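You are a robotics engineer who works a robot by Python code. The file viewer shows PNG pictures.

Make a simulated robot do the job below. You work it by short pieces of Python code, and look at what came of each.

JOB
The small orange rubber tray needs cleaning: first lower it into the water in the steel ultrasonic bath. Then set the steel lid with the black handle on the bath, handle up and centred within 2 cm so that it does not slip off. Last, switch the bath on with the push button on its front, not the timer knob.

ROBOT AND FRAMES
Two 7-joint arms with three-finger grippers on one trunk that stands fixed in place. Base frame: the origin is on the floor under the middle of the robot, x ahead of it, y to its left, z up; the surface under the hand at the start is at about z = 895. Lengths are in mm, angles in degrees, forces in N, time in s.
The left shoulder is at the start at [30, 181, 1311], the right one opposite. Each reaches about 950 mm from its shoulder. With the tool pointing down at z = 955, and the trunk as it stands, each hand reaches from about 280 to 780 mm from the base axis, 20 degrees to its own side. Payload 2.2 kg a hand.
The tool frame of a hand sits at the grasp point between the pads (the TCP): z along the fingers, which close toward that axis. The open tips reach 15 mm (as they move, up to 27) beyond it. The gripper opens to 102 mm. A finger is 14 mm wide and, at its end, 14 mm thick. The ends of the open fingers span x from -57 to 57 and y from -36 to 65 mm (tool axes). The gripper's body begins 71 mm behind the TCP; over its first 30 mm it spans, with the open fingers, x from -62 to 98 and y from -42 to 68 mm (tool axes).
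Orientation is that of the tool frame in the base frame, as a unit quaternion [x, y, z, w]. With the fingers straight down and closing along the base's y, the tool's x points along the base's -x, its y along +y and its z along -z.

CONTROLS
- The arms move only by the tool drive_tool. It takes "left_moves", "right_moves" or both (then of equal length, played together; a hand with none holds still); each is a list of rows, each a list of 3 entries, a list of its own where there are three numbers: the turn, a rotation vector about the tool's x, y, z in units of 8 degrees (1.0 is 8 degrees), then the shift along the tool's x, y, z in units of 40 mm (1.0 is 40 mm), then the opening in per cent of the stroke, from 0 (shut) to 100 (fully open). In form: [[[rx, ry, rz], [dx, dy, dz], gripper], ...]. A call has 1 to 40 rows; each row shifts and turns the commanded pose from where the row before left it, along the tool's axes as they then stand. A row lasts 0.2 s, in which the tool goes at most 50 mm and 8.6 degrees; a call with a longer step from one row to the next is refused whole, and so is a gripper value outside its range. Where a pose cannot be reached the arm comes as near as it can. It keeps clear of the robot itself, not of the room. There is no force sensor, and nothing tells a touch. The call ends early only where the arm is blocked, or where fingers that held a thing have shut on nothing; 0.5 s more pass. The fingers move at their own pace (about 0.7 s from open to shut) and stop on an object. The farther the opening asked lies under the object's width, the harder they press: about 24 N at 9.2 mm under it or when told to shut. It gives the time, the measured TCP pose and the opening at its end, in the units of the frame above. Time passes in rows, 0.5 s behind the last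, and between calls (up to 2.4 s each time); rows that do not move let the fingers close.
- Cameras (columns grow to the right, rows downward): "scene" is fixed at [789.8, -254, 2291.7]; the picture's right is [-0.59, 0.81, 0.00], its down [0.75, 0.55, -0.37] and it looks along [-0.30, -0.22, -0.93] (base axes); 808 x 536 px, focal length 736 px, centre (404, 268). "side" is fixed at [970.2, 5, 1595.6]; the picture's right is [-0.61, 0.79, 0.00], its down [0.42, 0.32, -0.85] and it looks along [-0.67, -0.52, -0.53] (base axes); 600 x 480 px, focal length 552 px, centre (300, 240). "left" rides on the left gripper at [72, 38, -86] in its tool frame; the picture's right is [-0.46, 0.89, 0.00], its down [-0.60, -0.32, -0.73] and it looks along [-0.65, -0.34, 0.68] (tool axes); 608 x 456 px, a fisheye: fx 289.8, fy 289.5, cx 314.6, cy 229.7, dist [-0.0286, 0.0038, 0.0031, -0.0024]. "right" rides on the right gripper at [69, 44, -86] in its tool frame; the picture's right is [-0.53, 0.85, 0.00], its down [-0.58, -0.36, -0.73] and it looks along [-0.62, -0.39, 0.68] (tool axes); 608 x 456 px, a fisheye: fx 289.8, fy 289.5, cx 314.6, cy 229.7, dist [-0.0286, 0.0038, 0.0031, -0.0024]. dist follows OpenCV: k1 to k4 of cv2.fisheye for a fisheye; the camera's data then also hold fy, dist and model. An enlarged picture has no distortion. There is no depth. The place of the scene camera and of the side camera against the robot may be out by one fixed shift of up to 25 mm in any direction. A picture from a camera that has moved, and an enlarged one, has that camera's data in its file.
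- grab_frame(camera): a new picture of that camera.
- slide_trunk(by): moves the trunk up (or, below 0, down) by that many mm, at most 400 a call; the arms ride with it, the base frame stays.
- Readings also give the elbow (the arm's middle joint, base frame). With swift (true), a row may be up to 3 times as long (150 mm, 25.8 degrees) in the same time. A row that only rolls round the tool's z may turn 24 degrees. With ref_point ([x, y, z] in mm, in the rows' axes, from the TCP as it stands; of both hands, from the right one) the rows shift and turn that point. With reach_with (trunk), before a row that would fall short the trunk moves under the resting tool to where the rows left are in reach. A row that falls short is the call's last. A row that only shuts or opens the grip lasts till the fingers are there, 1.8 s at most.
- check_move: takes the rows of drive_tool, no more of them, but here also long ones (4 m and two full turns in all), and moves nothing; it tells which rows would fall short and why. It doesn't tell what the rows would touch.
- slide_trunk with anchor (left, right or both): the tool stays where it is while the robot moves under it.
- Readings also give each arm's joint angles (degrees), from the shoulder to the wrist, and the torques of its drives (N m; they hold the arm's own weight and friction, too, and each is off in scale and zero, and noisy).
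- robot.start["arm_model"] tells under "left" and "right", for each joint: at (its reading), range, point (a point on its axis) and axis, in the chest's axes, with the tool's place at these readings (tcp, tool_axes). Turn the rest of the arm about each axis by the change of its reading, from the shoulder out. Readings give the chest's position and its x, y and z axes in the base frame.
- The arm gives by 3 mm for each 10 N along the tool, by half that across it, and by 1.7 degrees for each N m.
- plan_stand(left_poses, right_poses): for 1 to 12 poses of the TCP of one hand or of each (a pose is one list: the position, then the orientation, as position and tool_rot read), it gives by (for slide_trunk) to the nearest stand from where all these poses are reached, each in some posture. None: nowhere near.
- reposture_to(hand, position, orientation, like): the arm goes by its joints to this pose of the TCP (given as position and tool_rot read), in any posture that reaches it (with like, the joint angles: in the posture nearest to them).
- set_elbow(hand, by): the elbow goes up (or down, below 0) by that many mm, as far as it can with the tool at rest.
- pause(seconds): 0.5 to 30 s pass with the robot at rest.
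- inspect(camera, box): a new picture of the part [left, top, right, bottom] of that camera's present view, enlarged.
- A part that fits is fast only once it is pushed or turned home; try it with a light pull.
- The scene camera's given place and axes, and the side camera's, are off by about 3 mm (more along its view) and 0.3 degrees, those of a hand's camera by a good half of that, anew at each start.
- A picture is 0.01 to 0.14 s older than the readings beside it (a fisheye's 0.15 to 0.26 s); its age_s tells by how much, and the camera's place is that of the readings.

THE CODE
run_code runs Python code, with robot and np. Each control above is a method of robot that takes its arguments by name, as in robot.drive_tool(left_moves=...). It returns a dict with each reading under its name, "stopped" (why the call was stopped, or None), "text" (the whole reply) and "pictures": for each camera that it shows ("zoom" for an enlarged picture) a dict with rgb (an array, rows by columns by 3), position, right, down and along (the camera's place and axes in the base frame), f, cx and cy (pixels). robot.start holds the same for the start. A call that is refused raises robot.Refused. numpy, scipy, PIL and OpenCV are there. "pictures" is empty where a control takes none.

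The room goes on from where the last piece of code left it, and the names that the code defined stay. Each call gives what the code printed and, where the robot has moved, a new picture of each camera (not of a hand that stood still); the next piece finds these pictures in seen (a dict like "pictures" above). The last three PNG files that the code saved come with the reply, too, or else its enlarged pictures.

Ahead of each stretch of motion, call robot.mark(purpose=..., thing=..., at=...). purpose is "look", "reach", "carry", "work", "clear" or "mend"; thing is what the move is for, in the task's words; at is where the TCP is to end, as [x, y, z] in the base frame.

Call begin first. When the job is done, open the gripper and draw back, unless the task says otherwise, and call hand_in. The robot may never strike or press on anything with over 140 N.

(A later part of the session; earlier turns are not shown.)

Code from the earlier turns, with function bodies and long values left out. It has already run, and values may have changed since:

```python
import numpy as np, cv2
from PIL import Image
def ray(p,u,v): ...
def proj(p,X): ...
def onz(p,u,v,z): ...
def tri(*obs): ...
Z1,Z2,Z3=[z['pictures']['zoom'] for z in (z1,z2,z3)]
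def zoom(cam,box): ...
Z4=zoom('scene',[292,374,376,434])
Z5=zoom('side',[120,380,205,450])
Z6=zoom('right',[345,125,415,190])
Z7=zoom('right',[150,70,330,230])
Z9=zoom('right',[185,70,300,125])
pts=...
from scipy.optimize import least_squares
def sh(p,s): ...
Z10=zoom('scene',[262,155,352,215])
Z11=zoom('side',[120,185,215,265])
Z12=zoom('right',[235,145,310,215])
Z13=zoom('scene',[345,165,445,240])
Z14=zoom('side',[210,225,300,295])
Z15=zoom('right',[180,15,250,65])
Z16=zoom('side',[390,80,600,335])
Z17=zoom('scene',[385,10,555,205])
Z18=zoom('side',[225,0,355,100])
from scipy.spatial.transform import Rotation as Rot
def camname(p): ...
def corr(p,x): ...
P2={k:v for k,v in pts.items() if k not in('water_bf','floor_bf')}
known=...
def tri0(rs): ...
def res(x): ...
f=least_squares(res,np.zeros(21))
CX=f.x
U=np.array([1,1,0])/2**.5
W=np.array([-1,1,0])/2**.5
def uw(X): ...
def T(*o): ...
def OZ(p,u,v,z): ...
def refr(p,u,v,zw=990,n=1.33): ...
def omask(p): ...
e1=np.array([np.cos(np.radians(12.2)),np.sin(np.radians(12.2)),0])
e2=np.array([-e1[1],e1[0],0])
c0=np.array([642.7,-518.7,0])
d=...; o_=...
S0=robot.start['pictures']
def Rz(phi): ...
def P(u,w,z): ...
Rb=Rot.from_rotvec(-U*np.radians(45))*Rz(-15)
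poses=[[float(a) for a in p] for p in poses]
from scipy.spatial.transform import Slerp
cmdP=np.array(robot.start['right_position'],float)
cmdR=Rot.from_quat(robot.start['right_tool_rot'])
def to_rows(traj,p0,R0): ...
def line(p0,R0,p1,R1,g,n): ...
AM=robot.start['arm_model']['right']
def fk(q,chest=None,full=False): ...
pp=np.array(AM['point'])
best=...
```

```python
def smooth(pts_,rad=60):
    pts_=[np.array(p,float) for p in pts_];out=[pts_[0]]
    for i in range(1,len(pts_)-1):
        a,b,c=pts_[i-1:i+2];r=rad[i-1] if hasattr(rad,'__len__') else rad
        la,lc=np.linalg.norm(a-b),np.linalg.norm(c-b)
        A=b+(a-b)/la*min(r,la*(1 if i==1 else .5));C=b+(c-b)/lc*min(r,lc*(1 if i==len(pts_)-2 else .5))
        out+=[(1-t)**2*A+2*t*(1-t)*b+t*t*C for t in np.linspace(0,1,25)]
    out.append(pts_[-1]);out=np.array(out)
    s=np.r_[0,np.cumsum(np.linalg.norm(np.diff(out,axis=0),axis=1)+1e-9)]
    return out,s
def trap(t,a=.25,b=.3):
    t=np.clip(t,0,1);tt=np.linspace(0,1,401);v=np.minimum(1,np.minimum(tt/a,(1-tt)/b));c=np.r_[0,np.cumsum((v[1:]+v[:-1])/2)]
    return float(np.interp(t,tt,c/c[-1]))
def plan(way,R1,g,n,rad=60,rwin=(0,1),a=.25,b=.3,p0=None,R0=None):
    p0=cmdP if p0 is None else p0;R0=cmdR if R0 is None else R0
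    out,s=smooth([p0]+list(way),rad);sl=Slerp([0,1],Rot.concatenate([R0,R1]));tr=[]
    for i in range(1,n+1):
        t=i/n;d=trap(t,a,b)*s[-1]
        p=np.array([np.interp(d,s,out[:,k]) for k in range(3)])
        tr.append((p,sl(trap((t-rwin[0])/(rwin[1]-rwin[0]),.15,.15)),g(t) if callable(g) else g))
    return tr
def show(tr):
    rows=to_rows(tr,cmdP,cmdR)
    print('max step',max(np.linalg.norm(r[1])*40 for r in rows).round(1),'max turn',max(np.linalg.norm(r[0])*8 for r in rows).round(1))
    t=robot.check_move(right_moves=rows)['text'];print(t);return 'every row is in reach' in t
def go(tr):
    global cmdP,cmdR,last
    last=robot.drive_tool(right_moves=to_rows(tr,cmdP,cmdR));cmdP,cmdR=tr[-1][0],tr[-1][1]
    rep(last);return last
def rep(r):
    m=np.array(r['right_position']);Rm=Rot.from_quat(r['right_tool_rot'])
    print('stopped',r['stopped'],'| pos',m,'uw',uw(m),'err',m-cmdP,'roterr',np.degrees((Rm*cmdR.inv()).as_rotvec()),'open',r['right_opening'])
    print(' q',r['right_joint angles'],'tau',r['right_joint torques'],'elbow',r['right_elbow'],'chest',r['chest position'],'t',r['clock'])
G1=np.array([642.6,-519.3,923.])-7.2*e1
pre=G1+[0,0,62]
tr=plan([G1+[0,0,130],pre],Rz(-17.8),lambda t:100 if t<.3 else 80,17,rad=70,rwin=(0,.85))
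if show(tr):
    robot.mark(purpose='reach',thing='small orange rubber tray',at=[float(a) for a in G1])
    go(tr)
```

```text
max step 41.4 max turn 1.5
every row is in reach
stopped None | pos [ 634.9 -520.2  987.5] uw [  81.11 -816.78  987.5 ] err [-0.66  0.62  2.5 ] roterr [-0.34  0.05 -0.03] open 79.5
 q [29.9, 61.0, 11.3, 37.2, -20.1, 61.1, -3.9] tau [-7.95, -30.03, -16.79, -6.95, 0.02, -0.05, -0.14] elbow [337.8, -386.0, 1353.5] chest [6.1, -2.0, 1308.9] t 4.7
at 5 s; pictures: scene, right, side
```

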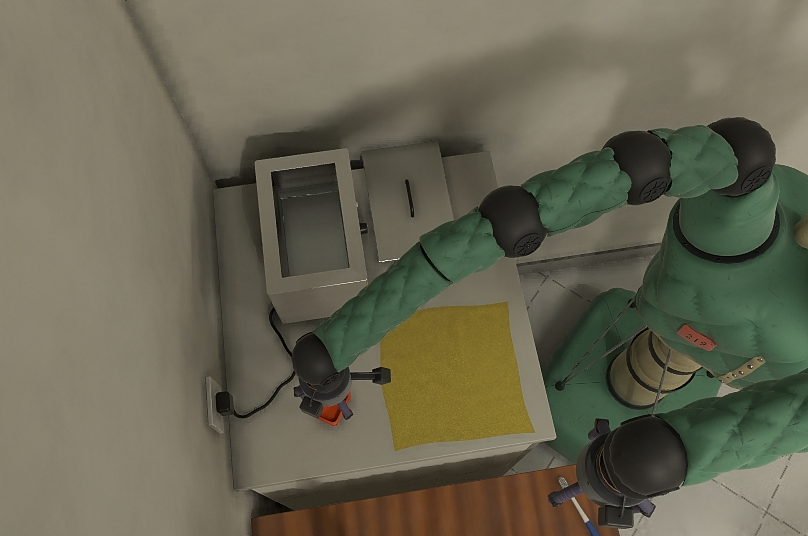

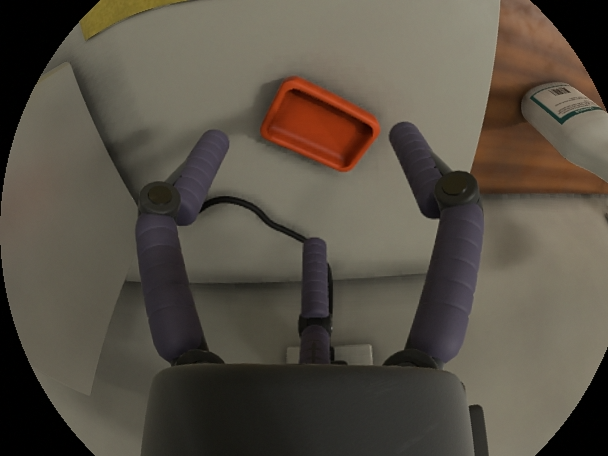

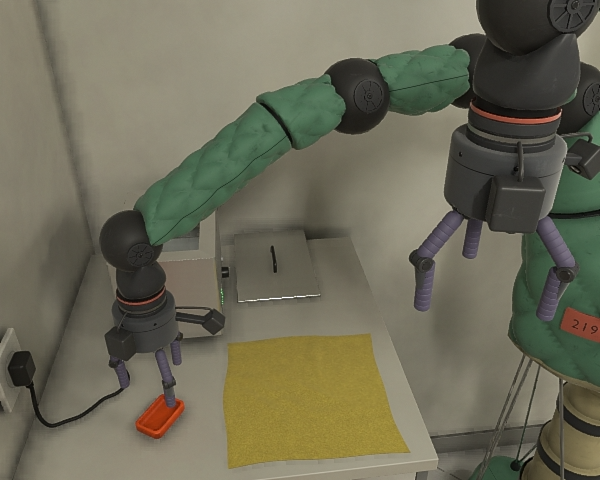

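```python
def overlay(p,polys,name,ptsl=()):
    q=corr(p,CX);im=np.ascontiguousarray(p['rgb']).copy()
    for poly,col in polys:
        a=np.array([proj(q,X) for X in poly]);cv2.polylines(im,[(a*16).astype(np.int32)],True,col,1,cv2.LINE_AA,4)
    for X in ptsl:
        a=proj(q,X);cv2.drawMarker(im,(int(round(a[0])),int(round(a[1]))),(255,0,255),cv2.MARKER_CROSS,8,1)
    Image.fromarray(im).save(name)
def rrect(c,ax,ay,hx,hy,r):
    o=[]
    for k,(sx,sy) in enumerate(((1,1),(-1,1),(-1,-1),(1,-1))):
        for t in np.radians(np.linspace(90*k,90*k+90,6)):
            o.append(c+ax*(sx*(hx-r)+r*np.cos(t))+ay*(sy*(hy-r)+r*np.sin(t)))
    return o
def tips(r,reach):
    m=np.array(r['right_position']);Rm=Rot.from_quat(r['right_tool_rot']);rr=r['right_opening']*1.02/2+7
    return [([m+Rm.apply([rr*np.cos(a)+7*np.cos(t),rr*np.sin(a)+7*np.sin(t),reach]) for t in np.linspace(0,6.283,20)],(255,255,0)) for a in np.radians([90,-30,210])]
A1=zoom('right',[230,50,410,200]);A2=zoom('side',[100,330,215,450])
tc=np.array([642.6,-519.3,0])
pl=[(rrect(tc+[0,0,z],e1,e2,34.3,22.5,8),c) for z,c in ((895,(0,255,255)),(909,(0,255,0)))]
overlay(A1,pl+tips(last,22),'a1.png');overlay(A2,pl+tips(last,22),'a2.png')
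print(last['text'])
```

```text
clock: 4.7
left_position: [561.9, -110.9, 1295.2]
left_tool_rot: [0.001, 1.0, 0.002, -0.001]
left_opening: 100.2
left_joint angles: [-33.3, 53.4, -11.5, 74.7, -17.3, 75.3, 39.5]
left_joint torques: [-5.02, -19.29, -14.2, -8.58, 0.05, -0.03, -0.12]
left_elbow: [284.4, 103.2, 1581.9]
right_position: [634.9, -520.2, 987.5]
right_tool_rot: [0.155, 0.988, -0.003, 0.0]
right_opening: 79.5
right_joint angles: [29.9, 61.0, 11.3, 37.2, -20.1, 61.1, -3.9]
right_joint torques: [-7.95, -30.03, -16.79, -6.95, 0.02, -0.05, -0.14]
right_elbow: [337.8, -386.0, 1353.5]
right joints allow a turn about the tool's z of: [180.0, -160.0]
trunk travel left (down, up): [-395.0, 145.0]
chest position: [6.1, -2.0, 1308.9]
chest axes: [[1.0, 0.0, -0.0038], [0.0, 1.0, 0.0021], [0.0038, -0.0021, 1.0]]
at 5 s; pictures: a1.png, a2.png
```

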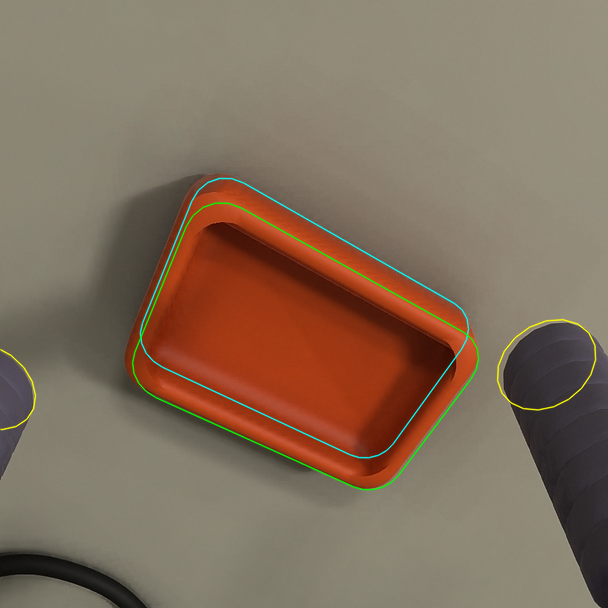

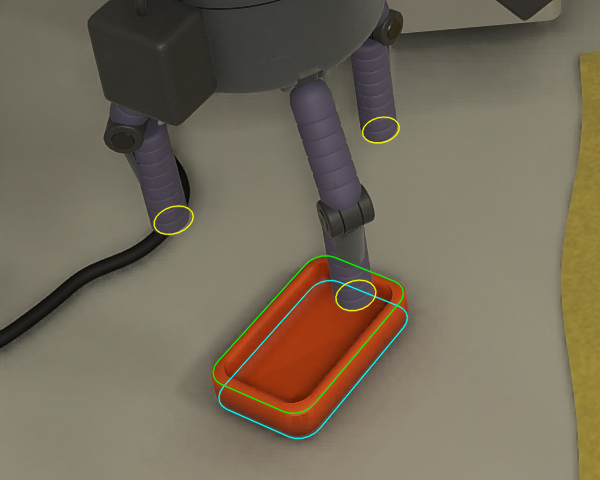

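```python
R0s=Rot.from_quat(robot.start['right_tool_rot']);s0=S0['right']
camoff=R0s.inv().apply(s0['position']-np.array(robot.start['right_position']))
camR=R0s.inv()*Rot.from_matrix(np.array([s0['right'],s0['down'],s0['along']]).T)
def now():
    p=robot.grab_frame(camera='right')['pictures']['right']
    R=Rot.from_matrix(np.array([p['right'],p['down'],p['along']]).T)*camR.inv();m=p['position']-R.apply(camoff)
    print('now',m,'uw',uw(m),'err',m-cmdP,'roterr',np.degrees((R*cmdR.inv()).as_rotvec()));return m,R
print(camoff);now()
G1=np.array([642.6,-519.3,923.])-8.0*e1+0.3*e2
tr=plan([G1],cmdR,80,7,a=.25,b=.5);show(tr)
```

```text
[ 68.59  44.21 -86.67]
now [ 635.03 -520.19  987.34] uw [  81.2  -816.86  987.34] err [-0.54  0.63  2.34] roterr [-0.25 -0.05  0.15]
max step 14.2 max turn 0.0
every row is in reach
at 5 s; pictures: scene, side
```

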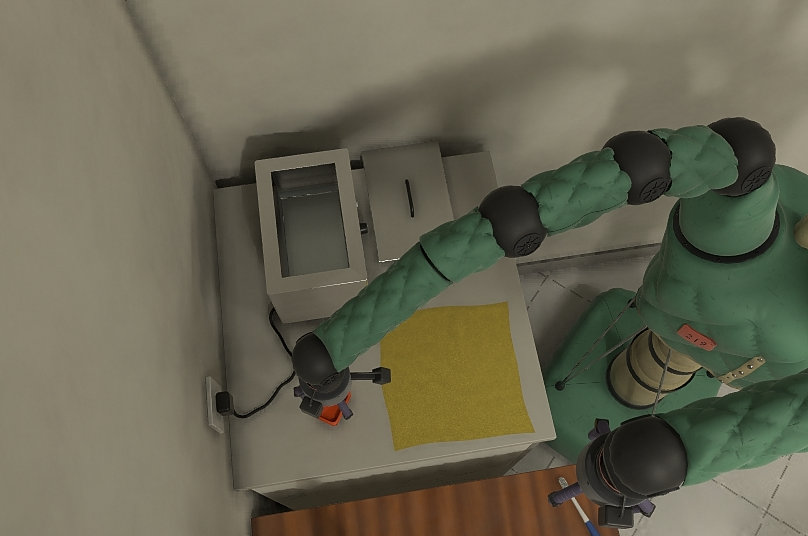

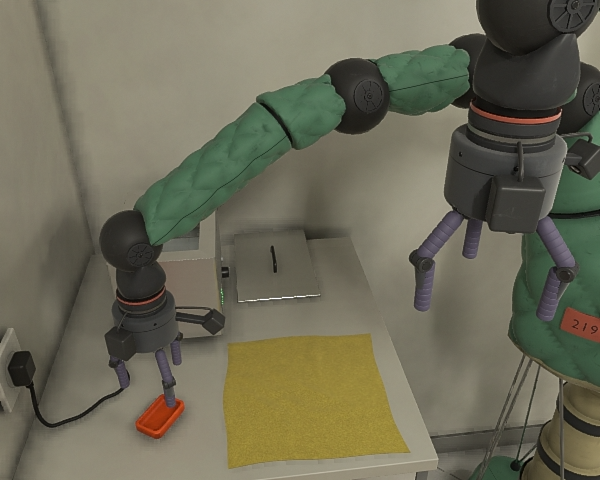

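```python
G1[2]=921.5
robot.mark(purpose='reach',thing='small orange rubber tray',at=[float(a) for a in G1])
go(plan([G1],cmdR,80,7,a=.25,b=.5))
if last['stopped'] is None and 921<last['right_position'][2]<925.5:
    go([(cmdP,cmdR,44)])
    A1=zoom('right',[190,70,440,280]);A2=zoom('side',[110,360,215,450])
```

```text
stopped None | pos [ 633.3 -520.3  923.8] uw [  79.9  -815.72  923.8 ] err [-1.42  0.4   2.3 ] roterr [-0.24 -0.08 -0.03] open 79.5
 q [31.5, 69.6, 9.7, 32.1, -20.2, 58.9, -4.8] tau [-7.43, -30.49, -16.63, -6.81, -0.01, -0.04, -0.18] elbow [342.3, -382.6, 1302.3] chest [6.2, -2.1, 1308.9] t 6.6
stopped None | pos [ 635.5 -519.5  925.1] uw [  82.02 -816.71  925.1 ] err [0.78 1.2  3.6 ] roterr [-0.23  0.04 -0.03] open 52.2
 q [31.5, 70.0, 9.4, 31.7, -20.1, 59.3, -4.9] tau [-6.89, -28.76, -16.61, -7.15, -0.1, 0.11, -0.17] elbow [343.4, -383.1, 1301.7] chest [6.2, -2.0, 1308.9] t 7.3
at 7 s; pictures: scene, right, side, 048_zoom.png, 049_zoom.png
```

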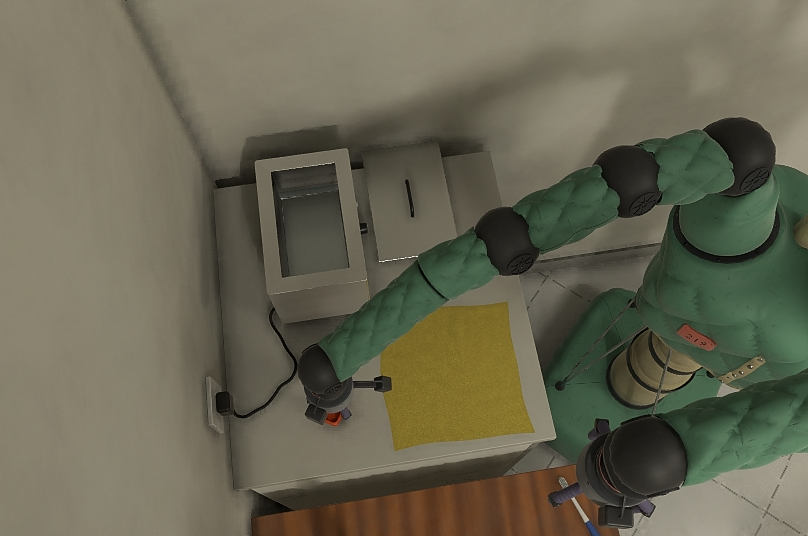

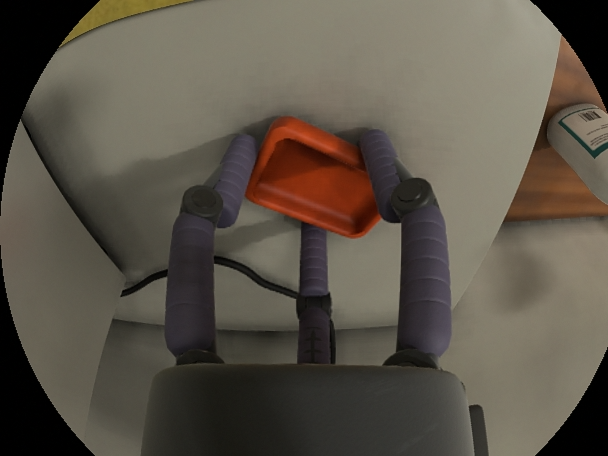

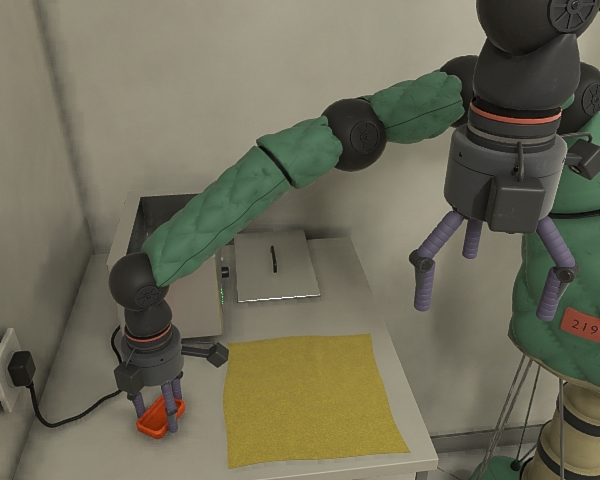

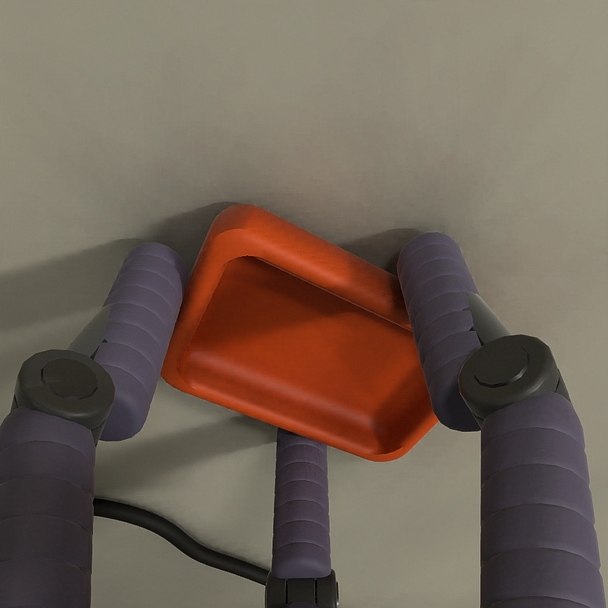

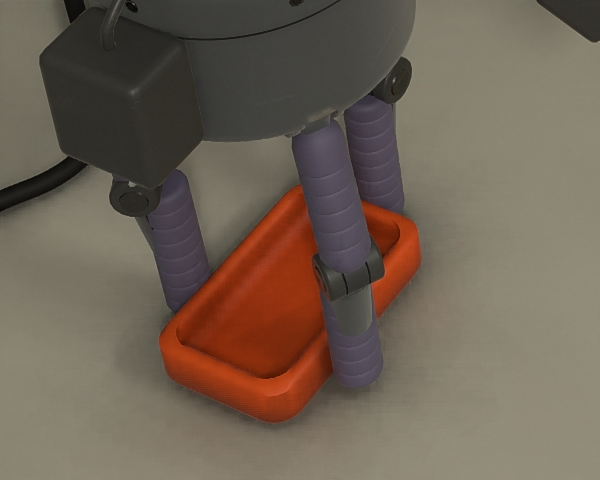

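```python
B1=P(-243,-812.4,983)
tr=plan([P(72,-816,1152),P(-243,-812.4,1152),P(-243,-812.4,1115)],Rz(-103),44,20,rad=[110,37],rwin=(.15,.9),a=.3,b=.3)
for p,R,g in tr: print(uw(p),end=' ')
if show(tr):
    robot.mark(purpose='carry',thing='small orange rubber tray',at=[float(a) for a in B1])
    go(tr)
    A1=zoom('scene',[235,100,395,300]);A2=zoom('side',[95,70,255,275]);A3=robot.grab_frame(camera='right')['pictures']['right']
    op=lambda z:[P(-325.5,-872.2,z),P(-325.5,-752.6,z),P(-111.8,-752.6,z),P(-111.8,-872.2,z)]
    dens=lambda L:[L[i]+(L[(i+1)%len(L)]-L[i])*t for i in range(len(L)) for t in np.linspace(0,1,15)]
    for a,nm in ((A1,'a1.png'),(A2,'a2.png'),(A3,'a3.png')): overlay(a,[(dens(op(1072.3)),(0,255,0))],nm)
```

```text
[  80.51 -816.99  924.65] [  80.15 -816.95  934.09] [  79.56 -816.88  949.82] [  78.74 -816.78  971.85] [  77.68 -816.66 1000.17] [  76.39 -816.51 1034.78] [  72.5  -816.32 1072.31] [  59.09 -816.03 1107.44] [  33.05 -815.62 1134.35] [  -1.8  -815.17 1148.38] [ -39.33 -814.73 1152.  ] [ -77.12 -814.3  1152.  ] [-114.9  -813.86 1152.  ] [-152.69 -813.43 1152.  ] [-187.33 -813.04 1152.  ] [-215.63 -812.71 1151.26] [-234.89 -812.49 1141.51] [-241.7  -812.41 1127.5 ] [-242.93 -812.4  1118.15] [-243.  -812.4 1115. ] max step 37.8 max turn 6.7
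every row is in reach
stopped None | pos [ 400.1 -744.6 1117.3] uw [-243.6  -809.43 1117.3 ] err [-2.53  1.68  2.3 ] roterr [-0.23  0.11  0.09] open 52.2
 q [54.3, 37.1, 13.0, 47.8, -12.8, 65.8, 52.3] tau [-4.04, -29.22, -17.71, -7.72, 0.05, -0.09, -0.22] elbow [195.9, -474.9, 1457.9] chest [5.6, -2.9, 1309.1] t 11.8
at 12 s; pictures: scene, right, side, a1.png, a2.png, a3.png
```

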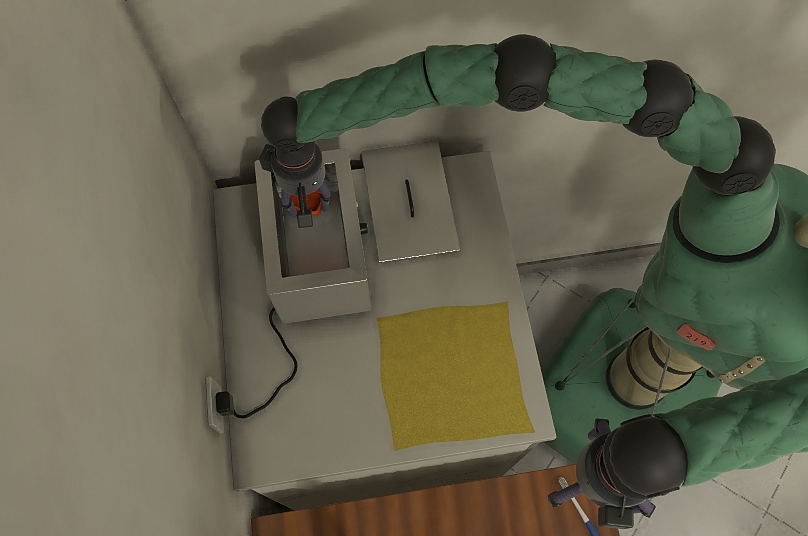

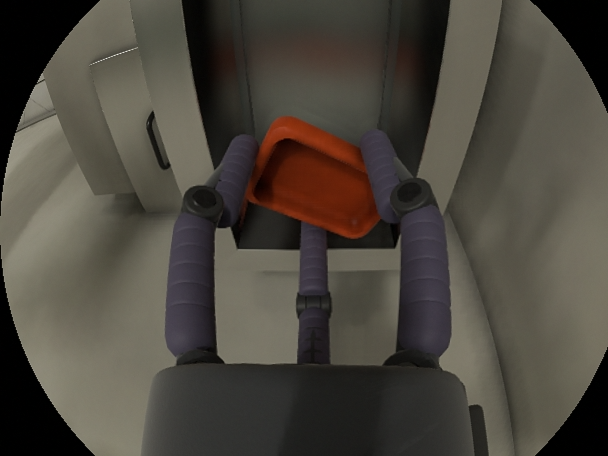

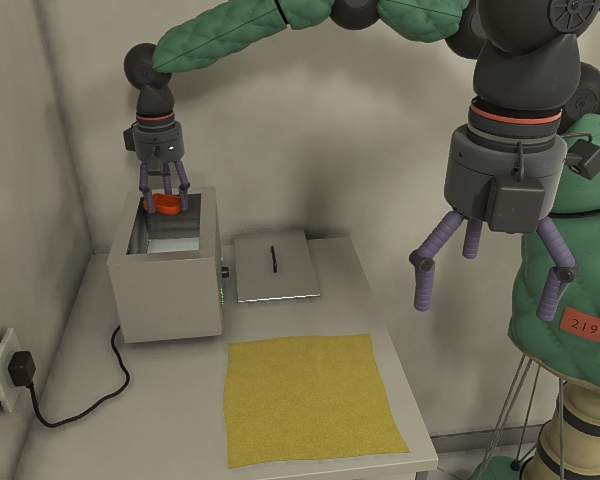

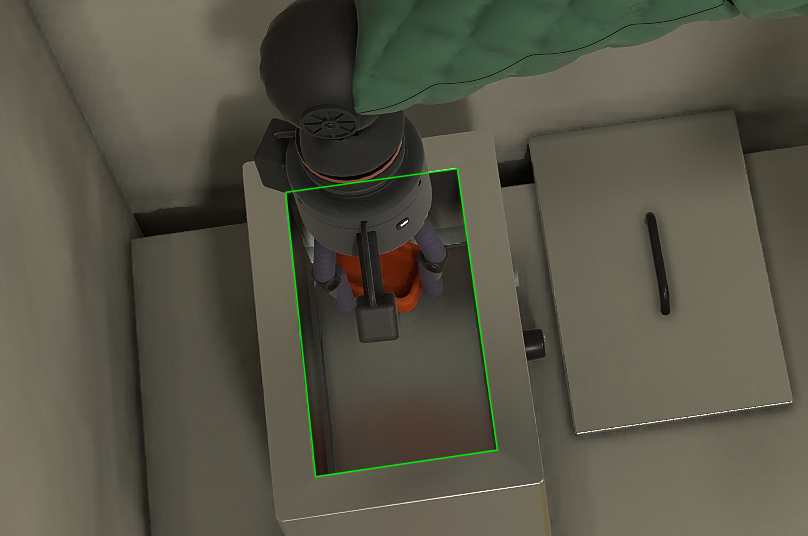

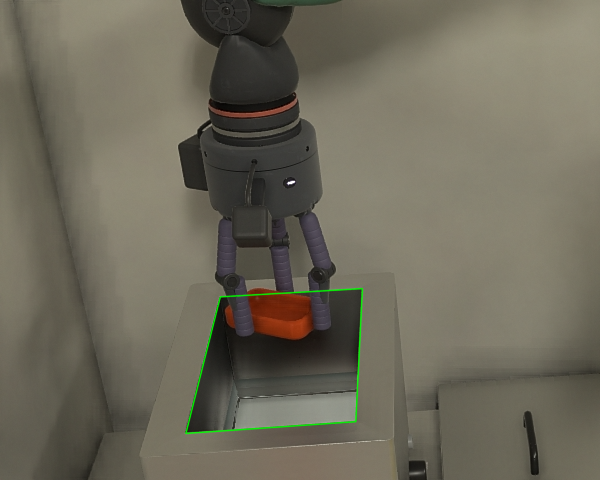

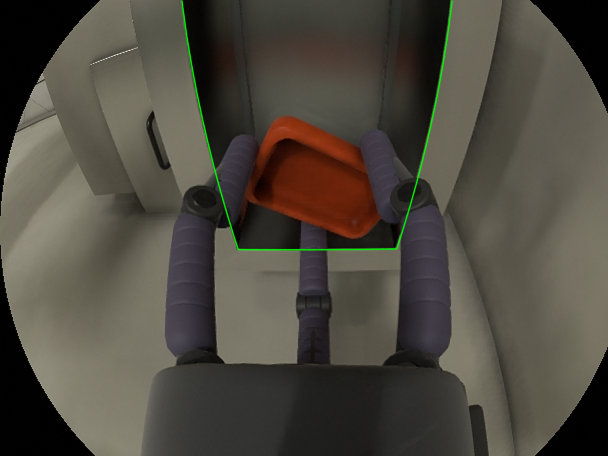

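```python
m,Rm=now()
A1=zoom('scene',[245,130,345,235]);A2=zoom('side',[110,105,210,190])
```

```text
now [ 400.32 -743.83 1118.01] uw [-242.9  -809.04 1118.01] err [-2.31  2.45  3.01] roterr [-0.1   0.18  0.1 ]
at 12 s; pictures: 058_zoom.png, 059_zoom.png
```

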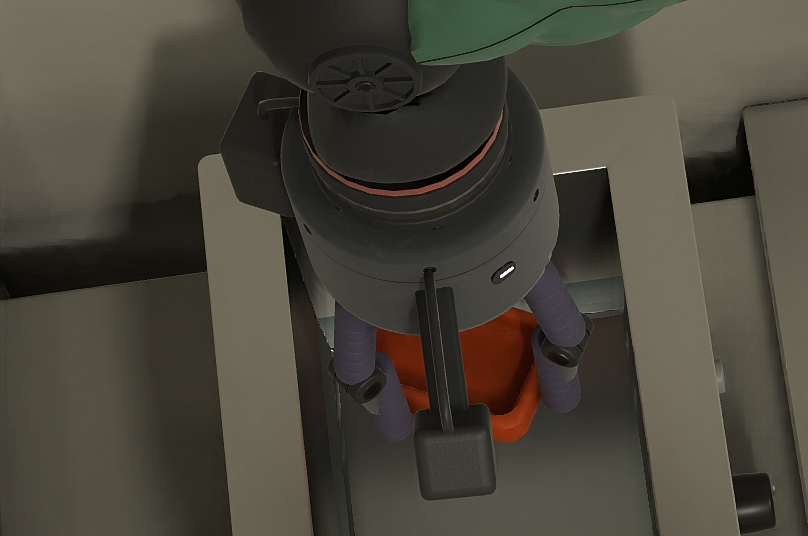

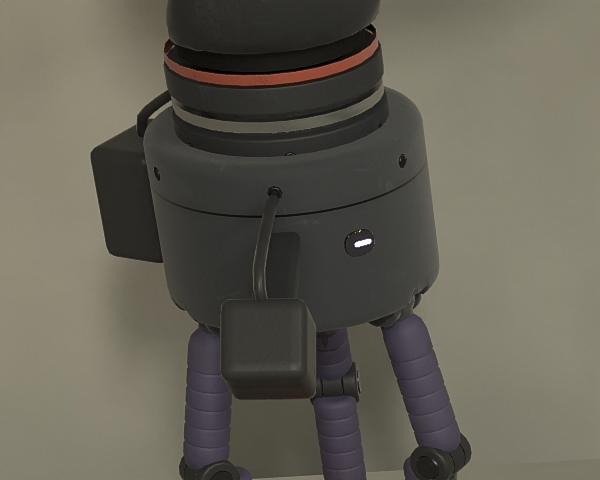

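```python
tp={}
for nm,o in {'box top':((A1,219,147),(A2,90,150)),'box bot':((A1,237,200),(A2,109,254)),'cam L':((A1,414,437),(A2,221,364)),'cam R':((A1,492,430),(A2,309,366)),'cam lowL':((A1,423,499),(A2,233,398)),'cam lowR':((A1,495,492),(A2,315,397))}.items():
    X,Xu,e=T(*o);tp[nm]=Rm.inv().apply(X-m);print(nm,Xu-uw(m),tp[nm],e)
bx=tp['box bot']
for phi in (-103,-110,-115,-120,-125):
    R=Rz(phi);L=[]
    L+=[[bx[0],s*abs(bx[1]),0] for s in (1,-1)]+[tp['cam L'],tp['cam R']]
    L+=[[43*np.cos(t),43*np.sin(t),0] for t in np.linspace(0,6.28,40)]
    for a in np.radians([90,-30,210]):
        for s in (1,-1): L.append([(39+13)*np.cos(a)-s*8*np.sin(a),(39+13)*np.sin(a)+s*8*np.cos(a),0])
    eb=np.array([np.cos(np.radians(-30)),np.sin(np.radians(-30)),0]);L+=rrect(-8*eb,eb,np.array([-eb[1],eb[0],0]),35,22.7,8)
    Q=np.array([uw(x) for x in R.apply(np.array(L,float))]);print(phi,Q.min(0)[:2],Q.max(0)[:2],'size',(Q.max(0)-Q.min(0))[:2])
```

```text
box top [-14.63 -61.98 115.49] [ -45.6    44.43 -115.5 ] [0.0, 0.0]
box bot [-14.98 -62.19  81.19] [-45.93  44.51 -81.2 ] [0.2, 0.2]
cam L [ 81.19 -15.52  84.49] [ 60.33  56.06 -84.79] [1.5, 1.5]
cam R [81.61  9.09 82.59] [ 73.77  35.44 -82.86] [1.4, 1.4]
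cam lowL [101.9  -12.76  82.79] [ 79.35  64.74 -83.16] [0.9, 0.9]
cam lowR [102.68   9.94  82.09] [ 92.07  45.92 -82.44] [1.0, 1.0]
-103 [-62.54 -62.09] [81.34 49.67] size [143.88 111.76]
-110 [-60.44 -59.75] [81.83 47.18] size [142.27 106.94]
-115 [-58.38 -57.53] [81.44 44.98] size [139.82 102.51]
-120 [-55.89 -54.88] [80.43 42.99] size [136.31  97.87]
-125 [-52.96 -52.6 ] [78.8  42.93] size [131.76  95.53]
at 12 s; pictures: none, as the robot has not moved
```

```python
def hull(phi,r=38):
    R=Rz(phi);D={}
    D['box']=[[-46,44.5,0],[-61.5,17.6,0]]
    D['cam']=[tp['cam L'],tp['cam R'],[84,68,0],[98,48,0]]
    D['body']=[[43*np.cos(t),43*np.sin(t),0] for t in np.linspace(0,6.28,40)]
    D['kn']=[[(r+13)*np.cos(a)-s*8*np.sin(a),(r+13)*np.sin(a)+s*8*np.cos(a),0] for a in np.radians([90,-30,210]) for s in (1,-1)]
    D['tray']=rrect(-8*eb,eb,np.array([-eb[1],eb[0],0]),35,22.7,8)
    o=''
    for k,L in D.items():
        Q=np.array([uw(x) for x in R.apply(np.array(L,float))]);o+=f" {k} u[{Q[:,0].min():.0f},{Q[:,0].max():.0f}] w[{Q[:,1].min():.0f},{Q[:,1].max():.0f}]"
    print(phi,o)
for phi in (-103,-115,-120,-122,-124,-127,-130): hull(phi)
# knuckle size check
print(Rm.inv().apply(T((A1,372,388),(A2,218,479))[0]-m),Rm.inv().apply(T((A1,562,355),(A2,430,463))[0]-m))
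```

```text
-103  box u[-43,-15] w[-62,-48] cam u[81,109] w[-16,11] body u[-43,43] w[-43,43] kn u[-51,34] w[-47,49] tray u[-37,30] w[-46,32]
-115  box u[-52,-28] w[-58,-38] cam u[76,109] w[-35,-8] body u[-43,43] w[-43,43] kn u[-52,39] w[-51,44] tray u[-42,31] w[-44,32]
-120  box u[-55,-33] w[-55,-33] cam u[73,107] w[-44,-15] body u[-43,43] w[-43,43] kn u[-51,42] w[-51,42] tray u[-43,32] w[-43,32]
-122  box u[-56,-35] w[-54,-31] cam u[71,106] w[-47,-18] body u[-43,43] w[-43,43] kn u[-51,43] w[-51,41] tray u[-44,32] w[-43,32]
-124  box u[-57,-37] w[-52,-29] cam u[70,105] w[-51,-21] body u[-43,43] w[-43,43] kn u[-51,44] w[-52,39] tray u[-44,32] w[-42,32]
-127  box u[-58,-39] w[-50,-26] cam u[68,104] w[-56,-25] body u[-43,43] w[-43,43] kn u[-50,45] w[-52,38] tray u[-45,32] w[-41,31]
-130  box u[-60,-42] w[-48,-23] cam u[65,102] w[-60,-29] body u[-43,43] w[-43,43] kn u[-50,46] w[-52,36] tray u[-45,32] w[-40,31]
[  8.28  42.43 -23.12] [ 40.78 -13.64 -23.25]
at 12 s; pictures: none, as the robot has not moved
```

```python
B1=P(-244,-809,980.5)
tr=plan([B1],Rz(-120),44,15,rwin=(0,.45),a=.2,b=.6)
if show(tr):
    robot.mark(purpose='carry',thing='small orange rubber tray',at=[float(a) for a in B1])
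    go(tr)
    A1=zoom('scene',[250,150,370,290]);A2=zoom('side',[105,160,225,275]);A3=zoom('right',[170,50,460,290])
```

```text
max step 14.9 max turn 3.0
every row is in reach
stopped None | pos [ 396.2 -743.3  985.5] uw [-245.44 -805.75  985.5 ] err [-3.32  1.28  5.  ] roterr [-0.02  0.26 -0.16] open 52.2
 q [56.8, 48.1, 16.0, 43.5, -13.3, 56.0, 69.2] tau [-3.97, -27.93, -16.63, -7.07, 0.21, -0.41, -0.23] elbow [209.0, -494.5, 1377.0] chest [5.2, -2.4, 1309.2] t 15.0
at 15 s; pictures: scene, right, side, 062_zoom.png, 063_zoom.png, 064_zoom.png
```

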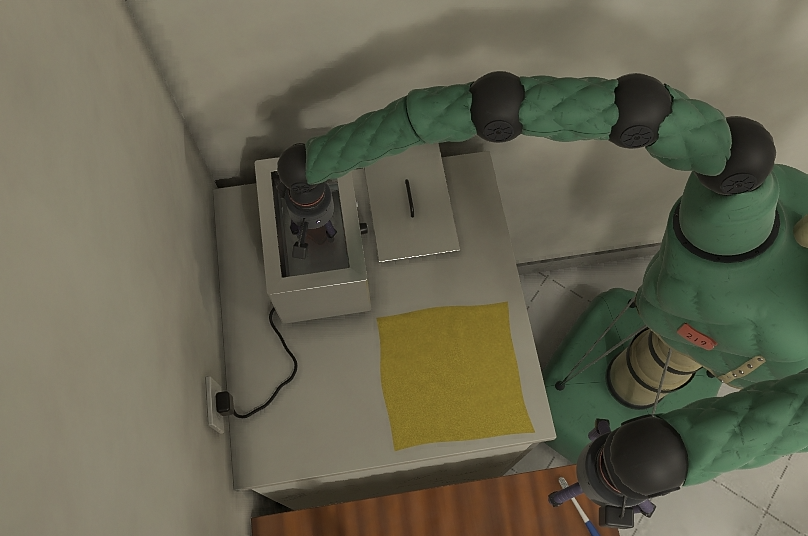

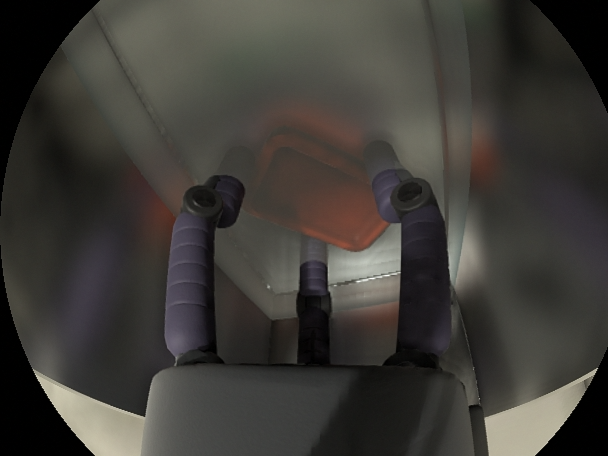

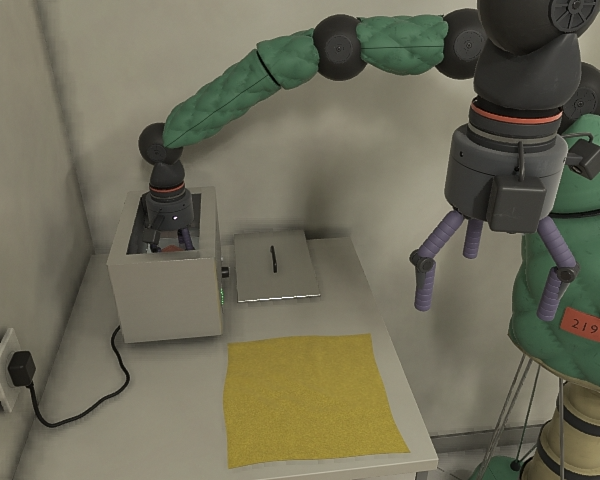

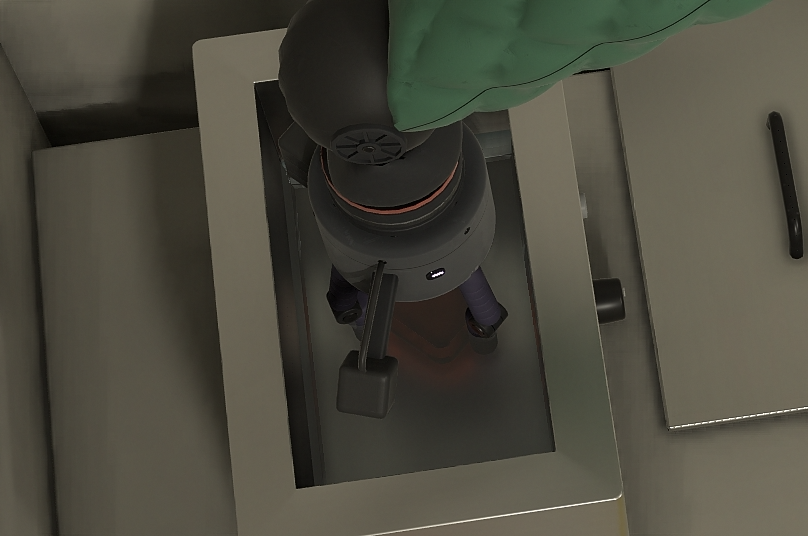

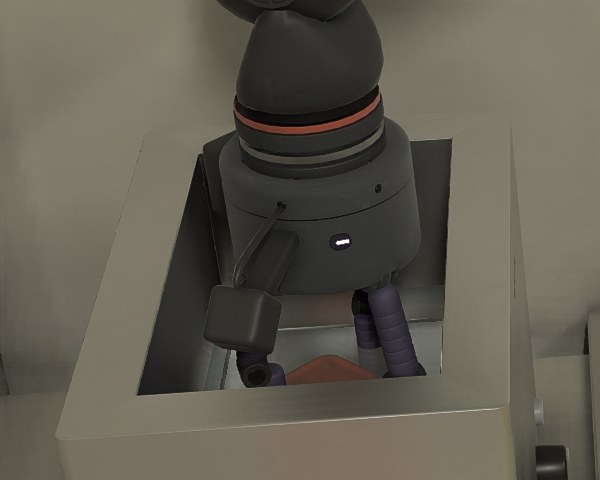

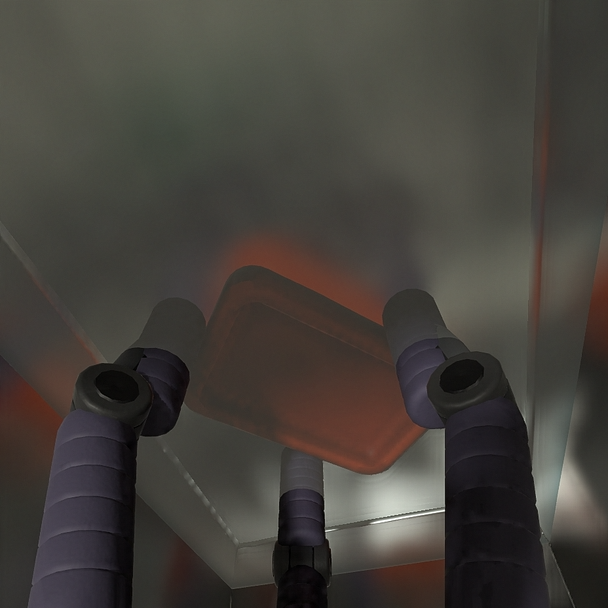

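```python
robot.mark(purpose='clear',thing='small orange rubber tray',at=[float(a) for a in P(-244,-809,1110)])
go([(cmdP,cmdR,62)])
now()
G2=P(-316,-610,926.5)
tr=plan([P(-244,-809,1160),P(-316,-610,1160),G2+[0,0,60]],Rz(-135),62,22,rad=[55,100],rwin=(.42,.9),a=.35,b=.3)
for p,R,g in tr: print(uw(p),end=' ')
show(tr)
```

```text
stopped None | pos [ 398.  -744.1  983.3] uw [-244.73 -807.59  983.3 ] err [-1.52  0.48  2.8 ] roterr [-0.26 -0.02 -0.1 ] open 61.6
 q [56.8, 47.7, 16.4, 44.0, -13.4, 55.1, 69.3] tau [-4.29, -29.0, -17.43, -7.44, 0.11, 0.08, -0.2] elbow [205.5, -495.2, 1380.2] chest [5.5, -2.9, 1309.1] t 16.2
now [ 398.61 -741.96  982.65] uw [-242.78 -806.51  982.65] err [-0.9   2.62  2.15] roterr [-0.36 -0.09 -0.06]
[-244.   -809.    982.71] [-244.   -809.    989.36] [-244.   -809.   1000.42] [-244.   -809.   1015.92] [-244.   -809.   1035.84] [-244.   -809.   1060.18] [-244.   -809.   1088.96] [-244.52 -807.55 1121.86] [-250.34 -791.47 1150.39] [-261.31 -761.17 1159.91] [-272.9  -729.11 1160.  ] [-284.5  -697.06 1159.84] [-295.92 -665.49 1154.57] [-306.1  -637.36 1138.76] [-312.86 -618.68 1111.43] [-315.63 -611.03 1079.42] [-316.   -610.   1051.06] [-316.   -610.   1027.82] [-316.   -610.   1009.74] [-316.   -610.    996.83] [-316.   -610.    989.08] [-316.  -610.   986.5] max step 34.1 max turn 1.7
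every row is in reach
at 16 s; pictures: scene, right, side
```

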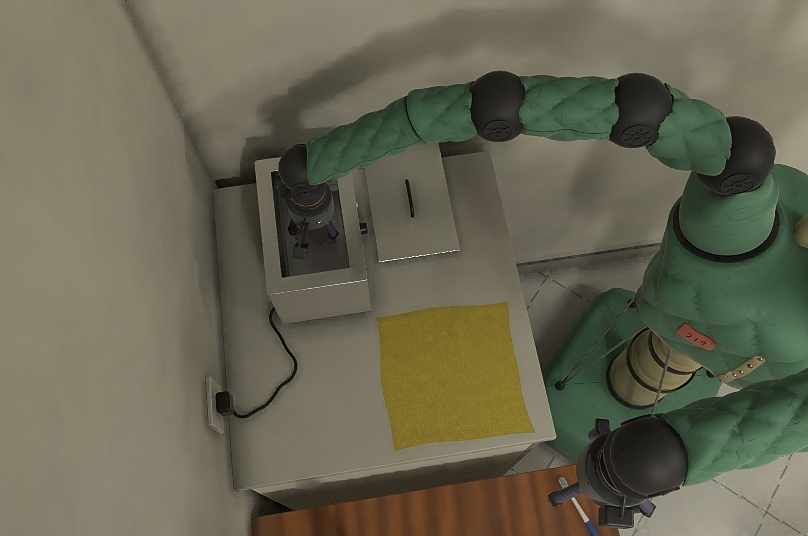

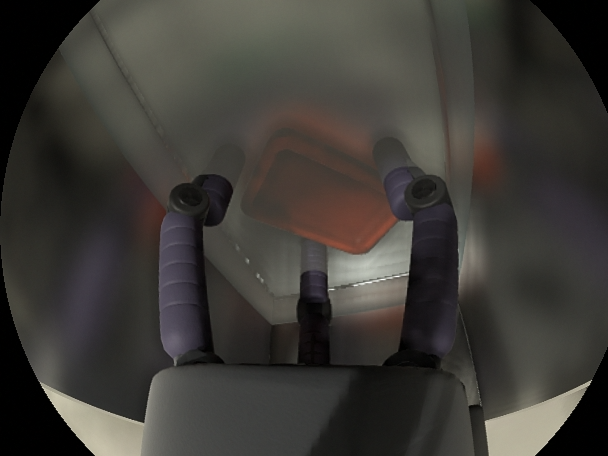

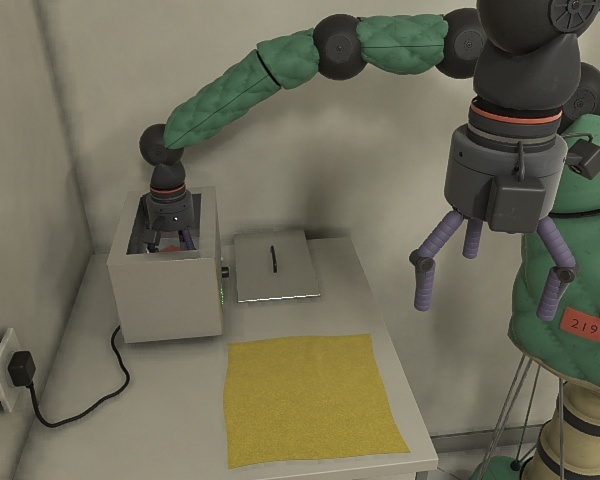

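```python
tr=plan([P(-244,-809,1168),P(-316,-610,1168),G2+[0,0,55]],Rz(-135),lambda t:62 if t<.55 else 50,23,rad=[55,100],rwin=(.45,.9),a=.4,b=.3)
if show(tr):
    robot.mark(purpose='reach',thing='steel lid with the black handle',at=[float(a) for a in G2])
    go(tr)
    A1=zoom('right',[170,20,460,260]);A2=zoom('side',[200,190,330,310]);A3=zoom('scene',[250,150,370,290])
```

```text
max step 35.3 max turn 1.7
every row is in reach
stopped None | pos [ 205.5 -652.2  984.2] uw [-315.86 -606.49  984.2 ] err [-2.39  2.58  2.7 ] roterr [ 0.15 -0.06  0.03] open 48.4
 q [70.0, 15.0, 35.6, 80.4, -12.8, 30.6, 74.9] tau [-1.61, -22.18, -15.19, -4.89, 0.06, 0.08, -0.16] elbow [104.5, -466.1, 1493.6] chest [4.1, -3.5, 1309.4] t 21.8
at 22 s; pictures: scene, right, side, 072_zoom.png, 073_zoom.png, 074_zoom.png
```

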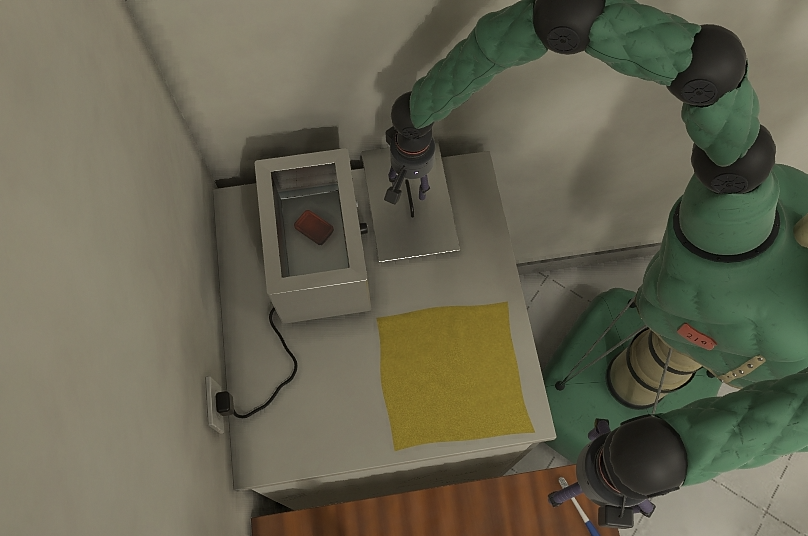

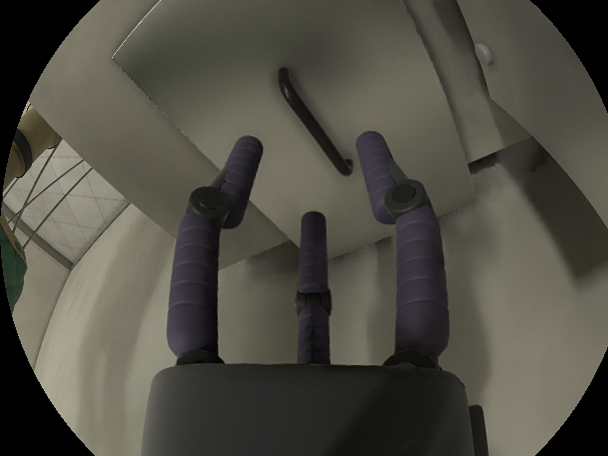

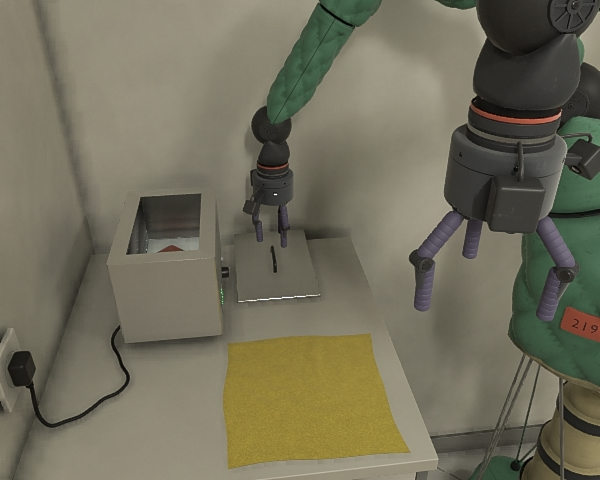

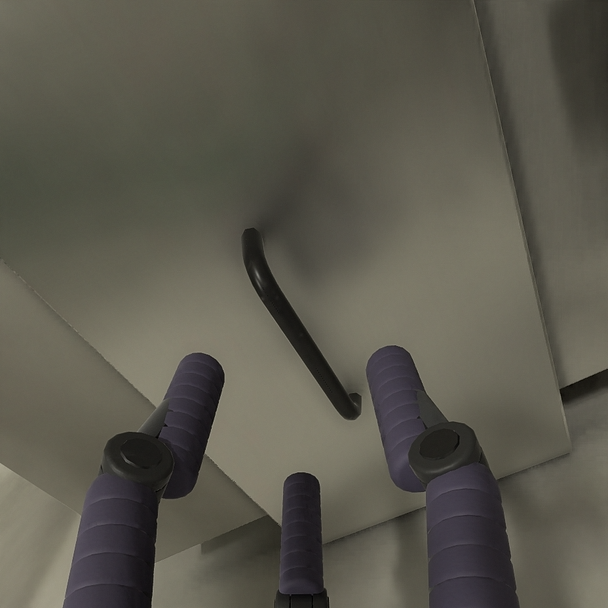

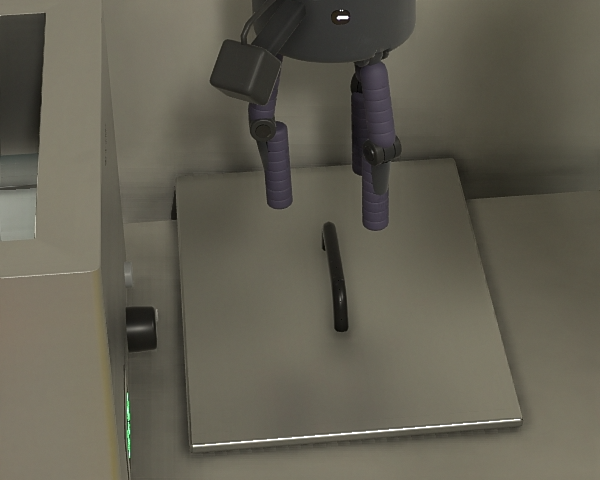

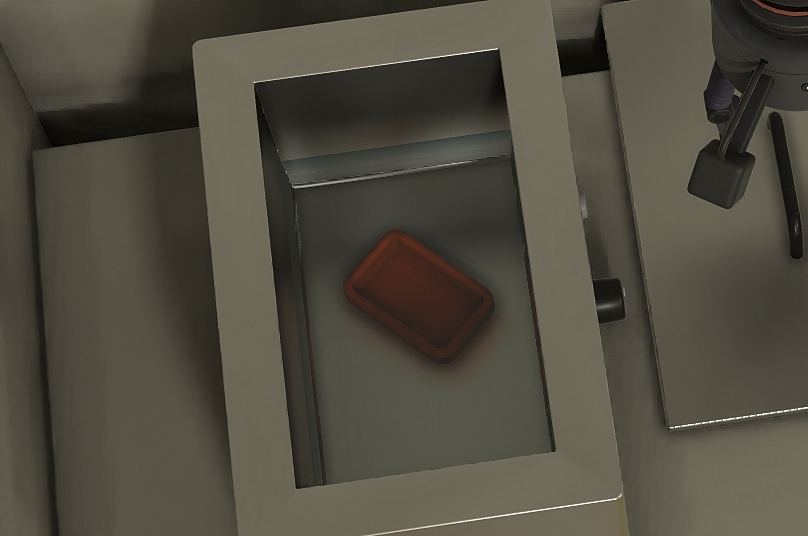

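```python
now()
print('near foot',*T((A1,253,238),(A2,342,327),(Z15,463,358),(Z13,529,366)))
print('far foot',*T((A1,354,400),(Z15,171,275),(Z13,486,126),(Z14,413,185)))
for u,v in ((300,338),(274,298),(335,392),(291,343),(309,333)):
    o_,d=ray(corr(A1,CX),u,v);print(uw(o_+d*(-611.6-o_@W)/(d@W)),uw(OZ(A1,u,v,917)))
print('lid corner bf',*T((A1,570,451),(A2,176,179),(Z3,149,353)))
A4=zoom('right',[455,25,515,85]);A5=zoom('side',[205,245,245,285]);A6=zoom('right',[255,55,375,190])
```

```text
now [ 206.9  -652.    983.22] uw [-314.73 -607.33  983.22] err [-0.99  2.78  1.72] roterr [ 0.25 -0.17  0.03]
near foot [ 237.1 -628.1  899.6] [-276.48 -611.79  899.6 ] [0.9, 0.6, 0.5, 0.8]
far foot [ 180.7 -684.2  899.5] [-356.03 -611.58  899.5 ] [0.3, 0.5, 0.8, 0.6]
[-309.39 -611.6   917.28] [-309.5  -611.53  917.  ]
[-292.35 -611.6   916.63] [-292.23 -611.7   917.  ]
[-336.26 -611.6   918.43] [-337.11 -611.21  917.  ]
[-303.74 -611.6   930.66] [-309.34 -607.56  917.  ]
[-316.08 -611.6   901.39] [-309.66 -615.42  917.  ]
lid corner bf [ 175.  -807.5  896.8] [-447.25 -694.73  896.8 ] [0.8, 0.4, 0.4]
at 22 s; pictures: 077_zoom.png, 078_zoom.png, 079_zoom.png
```

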